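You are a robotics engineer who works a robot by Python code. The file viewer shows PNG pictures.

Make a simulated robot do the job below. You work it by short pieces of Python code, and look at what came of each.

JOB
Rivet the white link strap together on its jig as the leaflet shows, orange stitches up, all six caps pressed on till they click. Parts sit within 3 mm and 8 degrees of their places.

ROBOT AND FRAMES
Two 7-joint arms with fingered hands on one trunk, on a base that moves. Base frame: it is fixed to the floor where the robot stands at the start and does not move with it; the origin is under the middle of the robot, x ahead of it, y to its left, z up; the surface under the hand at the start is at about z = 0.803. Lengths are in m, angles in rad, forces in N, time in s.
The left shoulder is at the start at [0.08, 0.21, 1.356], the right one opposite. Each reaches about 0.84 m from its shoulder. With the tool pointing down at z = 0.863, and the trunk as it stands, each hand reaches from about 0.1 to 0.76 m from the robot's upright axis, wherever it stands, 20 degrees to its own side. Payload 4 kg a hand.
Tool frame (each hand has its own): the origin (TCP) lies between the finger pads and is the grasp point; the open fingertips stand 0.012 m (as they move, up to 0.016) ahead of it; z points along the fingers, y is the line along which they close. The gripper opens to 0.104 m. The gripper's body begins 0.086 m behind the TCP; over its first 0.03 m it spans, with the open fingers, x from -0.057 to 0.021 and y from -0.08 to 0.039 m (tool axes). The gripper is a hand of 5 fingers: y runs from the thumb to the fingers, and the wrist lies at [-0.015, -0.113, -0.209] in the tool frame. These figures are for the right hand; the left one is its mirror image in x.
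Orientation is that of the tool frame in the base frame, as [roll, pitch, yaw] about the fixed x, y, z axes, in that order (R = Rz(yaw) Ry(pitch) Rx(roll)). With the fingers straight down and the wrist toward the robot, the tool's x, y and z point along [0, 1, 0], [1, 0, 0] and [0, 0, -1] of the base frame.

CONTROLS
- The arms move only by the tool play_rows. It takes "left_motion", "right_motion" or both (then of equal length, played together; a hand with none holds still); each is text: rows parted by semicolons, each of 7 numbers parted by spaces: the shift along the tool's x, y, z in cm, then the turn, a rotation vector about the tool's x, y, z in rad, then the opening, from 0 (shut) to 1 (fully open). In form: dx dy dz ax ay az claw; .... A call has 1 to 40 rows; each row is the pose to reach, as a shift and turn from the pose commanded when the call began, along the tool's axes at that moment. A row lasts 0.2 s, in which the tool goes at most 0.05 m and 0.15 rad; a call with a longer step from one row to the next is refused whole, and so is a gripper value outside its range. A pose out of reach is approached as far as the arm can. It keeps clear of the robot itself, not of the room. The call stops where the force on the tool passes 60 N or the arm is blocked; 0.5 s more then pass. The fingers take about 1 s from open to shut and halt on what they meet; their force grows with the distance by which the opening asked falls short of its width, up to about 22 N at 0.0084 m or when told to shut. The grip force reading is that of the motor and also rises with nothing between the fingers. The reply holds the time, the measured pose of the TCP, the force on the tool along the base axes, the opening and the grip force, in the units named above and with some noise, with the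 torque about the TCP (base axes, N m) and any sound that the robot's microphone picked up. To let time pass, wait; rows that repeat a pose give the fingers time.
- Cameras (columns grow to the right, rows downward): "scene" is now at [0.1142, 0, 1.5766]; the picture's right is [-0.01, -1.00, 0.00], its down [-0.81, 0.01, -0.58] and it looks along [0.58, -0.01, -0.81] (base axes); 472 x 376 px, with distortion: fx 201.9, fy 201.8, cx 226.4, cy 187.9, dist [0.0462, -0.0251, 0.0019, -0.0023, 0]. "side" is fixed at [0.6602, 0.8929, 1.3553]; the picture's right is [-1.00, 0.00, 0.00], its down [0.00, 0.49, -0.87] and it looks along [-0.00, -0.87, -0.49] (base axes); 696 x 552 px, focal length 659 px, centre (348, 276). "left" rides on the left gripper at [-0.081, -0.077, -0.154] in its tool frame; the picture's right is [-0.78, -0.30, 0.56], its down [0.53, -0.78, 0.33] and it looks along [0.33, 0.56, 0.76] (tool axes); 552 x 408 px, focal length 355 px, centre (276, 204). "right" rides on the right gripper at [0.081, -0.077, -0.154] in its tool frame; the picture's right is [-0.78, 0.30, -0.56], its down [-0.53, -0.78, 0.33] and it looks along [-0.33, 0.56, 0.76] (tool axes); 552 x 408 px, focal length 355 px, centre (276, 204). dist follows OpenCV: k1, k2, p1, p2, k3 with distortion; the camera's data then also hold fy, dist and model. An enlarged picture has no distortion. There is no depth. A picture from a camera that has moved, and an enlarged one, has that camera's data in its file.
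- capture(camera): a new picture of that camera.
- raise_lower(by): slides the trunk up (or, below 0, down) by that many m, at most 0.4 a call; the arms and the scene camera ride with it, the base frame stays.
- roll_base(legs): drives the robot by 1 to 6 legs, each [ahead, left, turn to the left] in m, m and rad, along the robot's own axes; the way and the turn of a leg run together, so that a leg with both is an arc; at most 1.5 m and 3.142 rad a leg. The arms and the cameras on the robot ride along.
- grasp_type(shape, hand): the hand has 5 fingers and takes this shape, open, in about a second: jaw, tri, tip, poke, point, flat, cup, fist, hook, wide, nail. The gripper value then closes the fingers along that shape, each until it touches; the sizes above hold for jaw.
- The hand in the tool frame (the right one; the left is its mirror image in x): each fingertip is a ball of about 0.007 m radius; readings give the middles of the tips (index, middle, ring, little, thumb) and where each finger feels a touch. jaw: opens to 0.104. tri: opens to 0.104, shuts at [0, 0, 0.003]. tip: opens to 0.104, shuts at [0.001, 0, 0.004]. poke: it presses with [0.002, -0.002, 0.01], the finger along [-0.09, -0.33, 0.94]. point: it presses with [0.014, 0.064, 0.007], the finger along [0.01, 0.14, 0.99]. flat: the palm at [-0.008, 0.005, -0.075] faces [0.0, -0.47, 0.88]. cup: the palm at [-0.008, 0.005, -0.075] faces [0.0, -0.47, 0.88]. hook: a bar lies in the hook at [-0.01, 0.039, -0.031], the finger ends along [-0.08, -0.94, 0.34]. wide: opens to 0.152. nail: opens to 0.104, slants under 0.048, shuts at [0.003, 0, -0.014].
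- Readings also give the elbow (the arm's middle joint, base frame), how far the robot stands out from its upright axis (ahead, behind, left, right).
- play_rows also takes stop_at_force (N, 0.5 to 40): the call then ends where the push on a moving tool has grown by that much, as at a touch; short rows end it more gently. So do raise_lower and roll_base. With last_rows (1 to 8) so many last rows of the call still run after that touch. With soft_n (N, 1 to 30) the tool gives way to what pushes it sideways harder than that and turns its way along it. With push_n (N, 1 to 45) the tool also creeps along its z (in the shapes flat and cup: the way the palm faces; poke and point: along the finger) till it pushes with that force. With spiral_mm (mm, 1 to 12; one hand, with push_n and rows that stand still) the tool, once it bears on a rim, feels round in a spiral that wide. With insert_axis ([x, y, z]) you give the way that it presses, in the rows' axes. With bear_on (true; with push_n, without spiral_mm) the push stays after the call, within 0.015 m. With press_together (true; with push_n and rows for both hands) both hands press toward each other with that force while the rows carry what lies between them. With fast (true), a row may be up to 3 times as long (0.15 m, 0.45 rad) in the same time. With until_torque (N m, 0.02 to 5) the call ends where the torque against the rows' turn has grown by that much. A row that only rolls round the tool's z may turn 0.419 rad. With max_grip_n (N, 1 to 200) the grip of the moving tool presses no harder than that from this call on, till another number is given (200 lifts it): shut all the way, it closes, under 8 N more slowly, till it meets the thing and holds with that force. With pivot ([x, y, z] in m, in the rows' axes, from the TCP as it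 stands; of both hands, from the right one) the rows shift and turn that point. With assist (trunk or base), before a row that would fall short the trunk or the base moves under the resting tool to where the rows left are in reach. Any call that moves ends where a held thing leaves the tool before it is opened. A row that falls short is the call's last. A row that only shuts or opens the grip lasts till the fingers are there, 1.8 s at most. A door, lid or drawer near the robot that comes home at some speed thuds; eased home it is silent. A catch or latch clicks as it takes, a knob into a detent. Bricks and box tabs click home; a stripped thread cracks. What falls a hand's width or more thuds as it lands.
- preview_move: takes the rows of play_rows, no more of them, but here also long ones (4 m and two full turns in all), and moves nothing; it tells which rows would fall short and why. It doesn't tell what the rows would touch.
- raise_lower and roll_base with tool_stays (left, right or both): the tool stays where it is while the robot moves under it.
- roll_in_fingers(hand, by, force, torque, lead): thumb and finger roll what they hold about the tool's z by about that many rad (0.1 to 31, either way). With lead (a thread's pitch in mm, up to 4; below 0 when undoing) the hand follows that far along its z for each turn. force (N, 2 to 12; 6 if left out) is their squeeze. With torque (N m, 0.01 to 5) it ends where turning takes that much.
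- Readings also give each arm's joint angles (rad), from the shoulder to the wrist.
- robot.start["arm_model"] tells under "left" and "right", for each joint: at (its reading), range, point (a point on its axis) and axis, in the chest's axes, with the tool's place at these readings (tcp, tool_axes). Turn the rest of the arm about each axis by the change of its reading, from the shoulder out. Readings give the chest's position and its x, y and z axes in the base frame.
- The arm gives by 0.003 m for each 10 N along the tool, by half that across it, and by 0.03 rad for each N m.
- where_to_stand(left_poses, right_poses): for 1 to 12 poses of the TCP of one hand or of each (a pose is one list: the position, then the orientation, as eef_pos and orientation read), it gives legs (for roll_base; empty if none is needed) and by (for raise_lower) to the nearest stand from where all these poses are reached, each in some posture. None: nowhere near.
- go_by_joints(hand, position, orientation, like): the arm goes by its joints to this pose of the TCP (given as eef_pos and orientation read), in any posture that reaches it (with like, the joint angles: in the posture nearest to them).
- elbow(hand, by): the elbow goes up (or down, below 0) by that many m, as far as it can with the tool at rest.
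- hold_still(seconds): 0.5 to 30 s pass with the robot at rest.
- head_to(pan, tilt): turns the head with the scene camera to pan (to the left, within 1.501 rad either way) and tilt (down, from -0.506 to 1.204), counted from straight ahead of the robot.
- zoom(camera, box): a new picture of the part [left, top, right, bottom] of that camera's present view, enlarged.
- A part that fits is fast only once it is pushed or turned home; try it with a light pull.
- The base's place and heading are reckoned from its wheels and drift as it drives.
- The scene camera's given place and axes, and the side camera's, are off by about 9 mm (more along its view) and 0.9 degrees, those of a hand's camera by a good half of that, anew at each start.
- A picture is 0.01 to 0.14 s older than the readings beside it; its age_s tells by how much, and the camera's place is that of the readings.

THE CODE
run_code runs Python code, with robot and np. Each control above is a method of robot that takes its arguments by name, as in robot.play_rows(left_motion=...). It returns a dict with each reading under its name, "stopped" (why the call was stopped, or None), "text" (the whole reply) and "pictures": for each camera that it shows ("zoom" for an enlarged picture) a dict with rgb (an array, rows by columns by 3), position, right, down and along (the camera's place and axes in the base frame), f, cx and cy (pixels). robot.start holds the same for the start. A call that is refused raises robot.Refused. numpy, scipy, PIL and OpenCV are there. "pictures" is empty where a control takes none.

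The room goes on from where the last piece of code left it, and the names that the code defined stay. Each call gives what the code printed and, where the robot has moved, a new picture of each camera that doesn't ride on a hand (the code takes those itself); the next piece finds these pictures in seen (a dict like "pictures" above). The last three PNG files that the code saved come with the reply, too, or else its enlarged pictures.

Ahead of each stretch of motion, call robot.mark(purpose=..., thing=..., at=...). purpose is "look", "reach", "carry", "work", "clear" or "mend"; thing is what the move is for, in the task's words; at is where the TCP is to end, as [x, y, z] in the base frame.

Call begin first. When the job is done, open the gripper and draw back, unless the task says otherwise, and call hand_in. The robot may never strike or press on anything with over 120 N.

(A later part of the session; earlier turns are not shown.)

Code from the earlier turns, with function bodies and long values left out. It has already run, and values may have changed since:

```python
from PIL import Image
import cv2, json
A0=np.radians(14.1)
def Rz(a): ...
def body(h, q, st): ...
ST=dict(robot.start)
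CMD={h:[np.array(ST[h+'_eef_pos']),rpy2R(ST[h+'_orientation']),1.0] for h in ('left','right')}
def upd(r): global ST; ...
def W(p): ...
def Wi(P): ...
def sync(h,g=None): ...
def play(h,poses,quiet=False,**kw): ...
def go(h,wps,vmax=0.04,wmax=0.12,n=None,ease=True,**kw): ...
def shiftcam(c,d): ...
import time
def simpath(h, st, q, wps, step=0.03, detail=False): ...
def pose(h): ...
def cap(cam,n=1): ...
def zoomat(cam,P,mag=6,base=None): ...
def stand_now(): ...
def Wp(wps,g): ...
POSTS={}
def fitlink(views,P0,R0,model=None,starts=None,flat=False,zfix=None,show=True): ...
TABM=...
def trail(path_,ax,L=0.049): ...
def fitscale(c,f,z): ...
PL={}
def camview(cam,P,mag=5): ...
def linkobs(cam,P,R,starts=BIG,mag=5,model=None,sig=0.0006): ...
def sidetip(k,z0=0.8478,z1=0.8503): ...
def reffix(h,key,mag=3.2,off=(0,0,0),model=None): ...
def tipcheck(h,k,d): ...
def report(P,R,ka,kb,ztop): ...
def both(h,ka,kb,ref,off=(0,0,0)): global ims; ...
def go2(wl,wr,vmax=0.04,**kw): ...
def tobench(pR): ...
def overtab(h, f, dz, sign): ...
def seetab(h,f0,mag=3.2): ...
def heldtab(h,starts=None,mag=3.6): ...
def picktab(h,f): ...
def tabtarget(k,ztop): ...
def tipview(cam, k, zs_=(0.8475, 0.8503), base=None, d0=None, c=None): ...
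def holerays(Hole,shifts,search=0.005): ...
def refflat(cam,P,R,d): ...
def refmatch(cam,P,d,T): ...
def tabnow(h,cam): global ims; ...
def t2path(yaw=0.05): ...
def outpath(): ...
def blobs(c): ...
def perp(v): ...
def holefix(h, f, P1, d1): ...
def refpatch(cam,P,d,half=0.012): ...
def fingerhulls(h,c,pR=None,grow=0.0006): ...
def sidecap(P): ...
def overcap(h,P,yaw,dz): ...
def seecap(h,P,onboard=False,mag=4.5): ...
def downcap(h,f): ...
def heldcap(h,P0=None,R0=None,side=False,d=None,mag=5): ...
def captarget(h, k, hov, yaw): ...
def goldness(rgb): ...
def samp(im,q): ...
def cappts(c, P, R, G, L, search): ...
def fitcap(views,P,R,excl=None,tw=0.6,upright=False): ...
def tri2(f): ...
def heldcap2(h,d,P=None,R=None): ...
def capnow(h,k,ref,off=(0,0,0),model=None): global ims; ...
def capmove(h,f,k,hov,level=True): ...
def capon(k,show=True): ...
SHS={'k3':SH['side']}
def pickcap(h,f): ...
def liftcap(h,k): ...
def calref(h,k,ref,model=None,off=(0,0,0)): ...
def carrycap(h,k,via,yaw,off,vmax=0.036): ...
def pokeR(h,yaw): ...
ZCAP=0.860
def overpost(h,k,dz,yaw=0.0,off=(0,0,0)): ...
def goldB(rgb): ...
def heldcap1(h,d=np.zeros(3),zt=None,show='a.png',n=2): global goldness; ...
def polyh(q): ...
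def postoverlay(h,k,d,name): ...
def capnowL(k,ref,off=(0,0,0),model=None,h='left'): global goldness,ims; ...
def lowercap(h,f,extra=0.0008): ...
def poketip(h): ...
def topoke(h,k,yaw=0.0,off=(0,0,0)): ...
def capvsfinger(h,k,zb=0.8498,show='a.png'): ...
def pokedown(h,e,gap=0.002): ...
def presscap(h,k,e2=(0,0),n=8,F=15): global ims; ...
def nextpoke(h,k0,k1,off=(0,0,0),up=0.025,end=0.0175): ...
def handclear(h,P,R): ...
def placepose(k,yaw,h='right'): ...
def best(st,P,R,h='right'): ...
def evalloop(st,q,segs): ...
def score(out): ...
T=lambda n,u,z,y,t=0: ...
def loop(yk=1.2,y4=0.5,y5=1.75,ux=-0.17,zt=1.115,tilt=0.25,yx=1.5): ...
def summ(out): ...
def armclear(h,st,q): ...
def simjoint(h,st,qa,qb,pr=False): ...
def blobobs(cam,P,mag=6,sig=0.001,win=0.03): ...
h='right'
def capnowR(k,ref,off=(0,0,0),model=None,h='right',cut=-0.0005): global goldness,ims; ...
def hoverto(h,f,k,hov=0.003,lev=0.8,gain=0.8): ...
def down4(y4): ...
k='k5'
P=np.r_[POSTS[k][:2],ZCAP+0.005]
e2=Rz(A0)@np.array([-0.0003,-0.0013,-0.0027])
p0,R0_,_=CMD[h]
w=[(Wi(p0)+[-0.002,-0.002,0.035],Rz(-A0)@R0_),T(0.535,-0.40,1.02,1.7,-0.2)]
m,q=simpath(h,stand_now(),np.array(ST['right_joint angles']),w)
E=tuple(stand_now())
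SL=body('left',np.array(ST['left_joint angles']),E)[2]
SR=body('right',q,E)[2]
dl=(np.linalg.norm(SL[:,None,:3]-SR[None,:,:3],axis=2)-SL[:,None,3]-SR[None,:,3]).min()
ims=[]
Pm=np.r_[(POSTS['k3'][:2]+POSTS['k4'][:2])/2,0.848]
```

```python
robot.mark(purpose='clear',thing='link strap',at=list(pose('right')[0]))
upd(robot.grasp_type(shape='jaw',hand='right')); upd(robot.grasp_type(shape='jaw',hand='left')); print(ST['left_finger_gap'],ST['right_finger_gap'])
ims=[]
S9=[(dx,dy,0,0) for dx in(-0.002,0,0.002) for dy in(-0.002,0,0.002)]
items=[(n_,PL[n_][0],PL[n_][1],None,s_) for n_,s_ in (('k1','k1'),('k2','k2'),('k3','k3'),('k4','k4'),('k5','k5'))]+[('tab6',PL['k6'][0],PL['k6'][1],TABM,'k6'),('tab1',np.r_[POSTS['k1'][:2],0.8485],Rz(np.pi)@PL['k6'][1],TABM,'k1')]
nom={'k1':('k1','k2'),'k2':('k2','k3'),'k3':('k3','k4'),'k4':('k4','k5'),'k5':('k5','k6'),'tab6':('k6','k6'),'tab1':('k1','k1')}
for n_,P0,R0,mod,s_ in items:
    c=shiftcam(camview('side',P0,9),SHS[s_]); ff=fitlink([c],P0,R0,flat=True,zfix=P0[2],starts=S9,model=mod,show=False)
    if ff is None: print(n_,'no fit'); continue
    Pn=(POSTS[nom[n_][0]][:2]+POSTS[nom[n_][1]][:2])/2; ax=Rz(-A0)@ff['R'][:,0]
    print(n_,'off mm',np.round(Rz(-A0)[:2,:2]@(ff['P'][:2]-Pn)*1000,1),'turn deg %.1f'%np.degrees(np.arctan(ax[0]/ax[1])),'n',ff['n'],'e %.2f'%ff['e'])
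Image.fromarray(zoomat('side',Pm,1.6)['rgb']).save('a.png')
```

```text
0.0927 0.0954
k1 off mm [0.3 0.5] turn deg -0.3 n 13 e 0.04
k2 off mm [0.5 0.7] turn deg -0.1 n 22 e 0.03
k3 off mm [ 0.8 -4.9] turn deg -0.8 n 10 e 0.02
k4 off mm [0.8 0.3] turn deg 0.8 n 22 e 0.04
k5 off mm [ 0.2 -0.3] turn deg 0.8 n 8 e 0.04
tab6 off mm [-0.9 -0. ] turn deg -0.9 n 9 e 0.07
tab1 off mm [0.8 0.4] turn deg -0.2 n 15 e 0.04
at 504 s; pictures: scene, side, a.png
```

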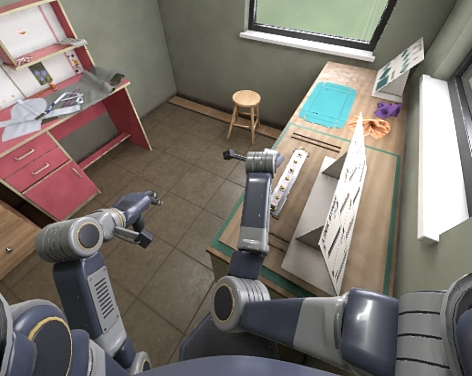

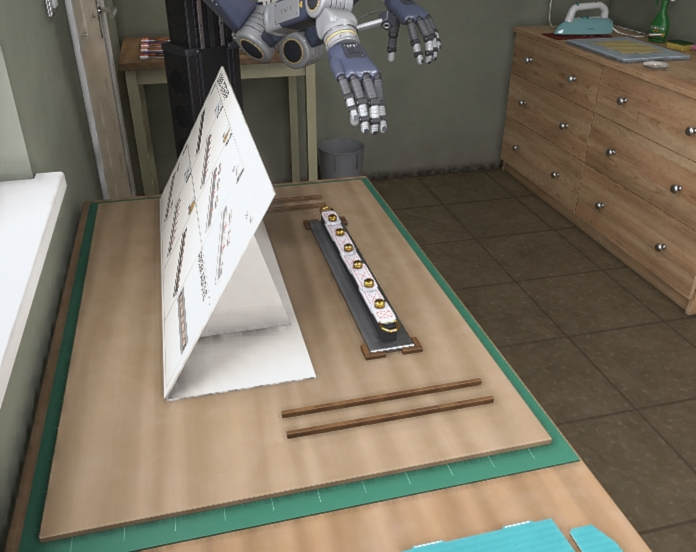

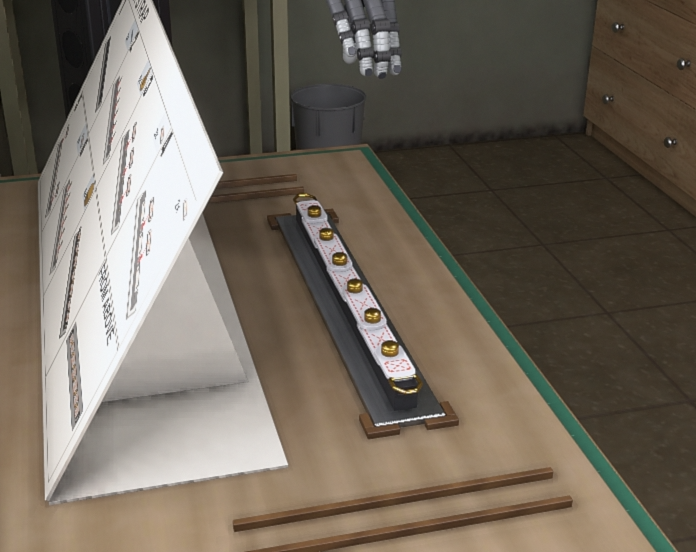

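```python
ims=[]; Pn=np.r_[(POSTS['k3'][:2]+POSTS['k4'][:2])/2,0.8443]; R0=PL['k3'][1]
c=shiftcam(camview('side',Pn,12),SHS['k3']); ff=fitlink([c],Pn,R0,flat=True,zfix=Pn[2],starts=[(0,0,0,0)]); print('side',np.round(Rz(-A0)@(ff['P']-Pn)*1000,1),ff['n']); Image.fromarray(ff['ims'][0]).save('a.png')
out={}
for n_,(a_,b_),z in (('k3',('k3','k4'),0.8443),('k2',('k2','k3'),0.8485),('k4',('k4','k5'),0.8485)):
    Pn=np.r_[(POSTS[a_][:2]+POSTS[b_][:2])/2,z]; c=camview('scene',Pn); g=fitlink([c],Pn,PL[n_][1],flat=True,zfix=z,starts=S9)
    if g is not None: print('scene',n_,np.round(Rz(-A0)@(g['P']-Pn)*1000,1),g['n']); out[n_]=g['ims'][0]
if 'k3' in out: Image.fromarray(out['k3']).save('b.png')
```

```text
link [ 0.6078 -0.2096  0.8443] yaw 0.012 x up 0.0 y up 0.0 deg n 8 e 0.047
side [0.8 1.1 0. ] 8
   link [ 0.6095 -0.2141  0.8443] yaw 0.024 x up 0.0 y up 0.0 deg n 16 e 0.075
scene k3 [ 2.5 -3.4  0. ] 16
   link [ 0.6081 -0.1555  0.8485] yaw 0.009 x up 0.1 y up -0.2 deg n 21 e 0.149
scene k2 [ 1.3 -4.6  0. ] 21
   link [ 0.6103 -0.274   0.8485] yaw -0.002 x up 0.1 y up -0.0 deg n 21 e 0.096
scene k4 [ 2.7 -3.1  0. ] 21
at 509 s; pictures: a.png, b.png
```

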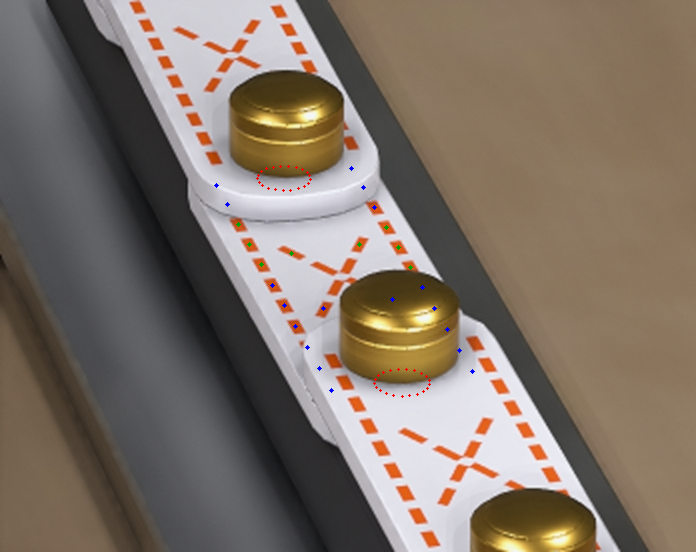

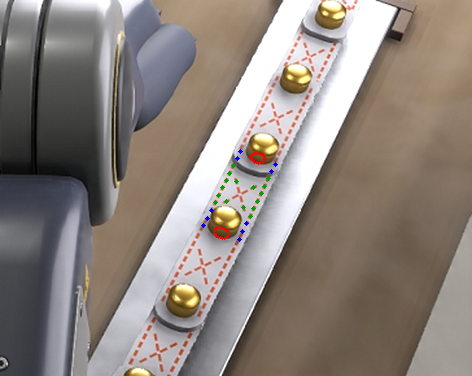

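Request:
hand_in()

```text
Handed in.
```

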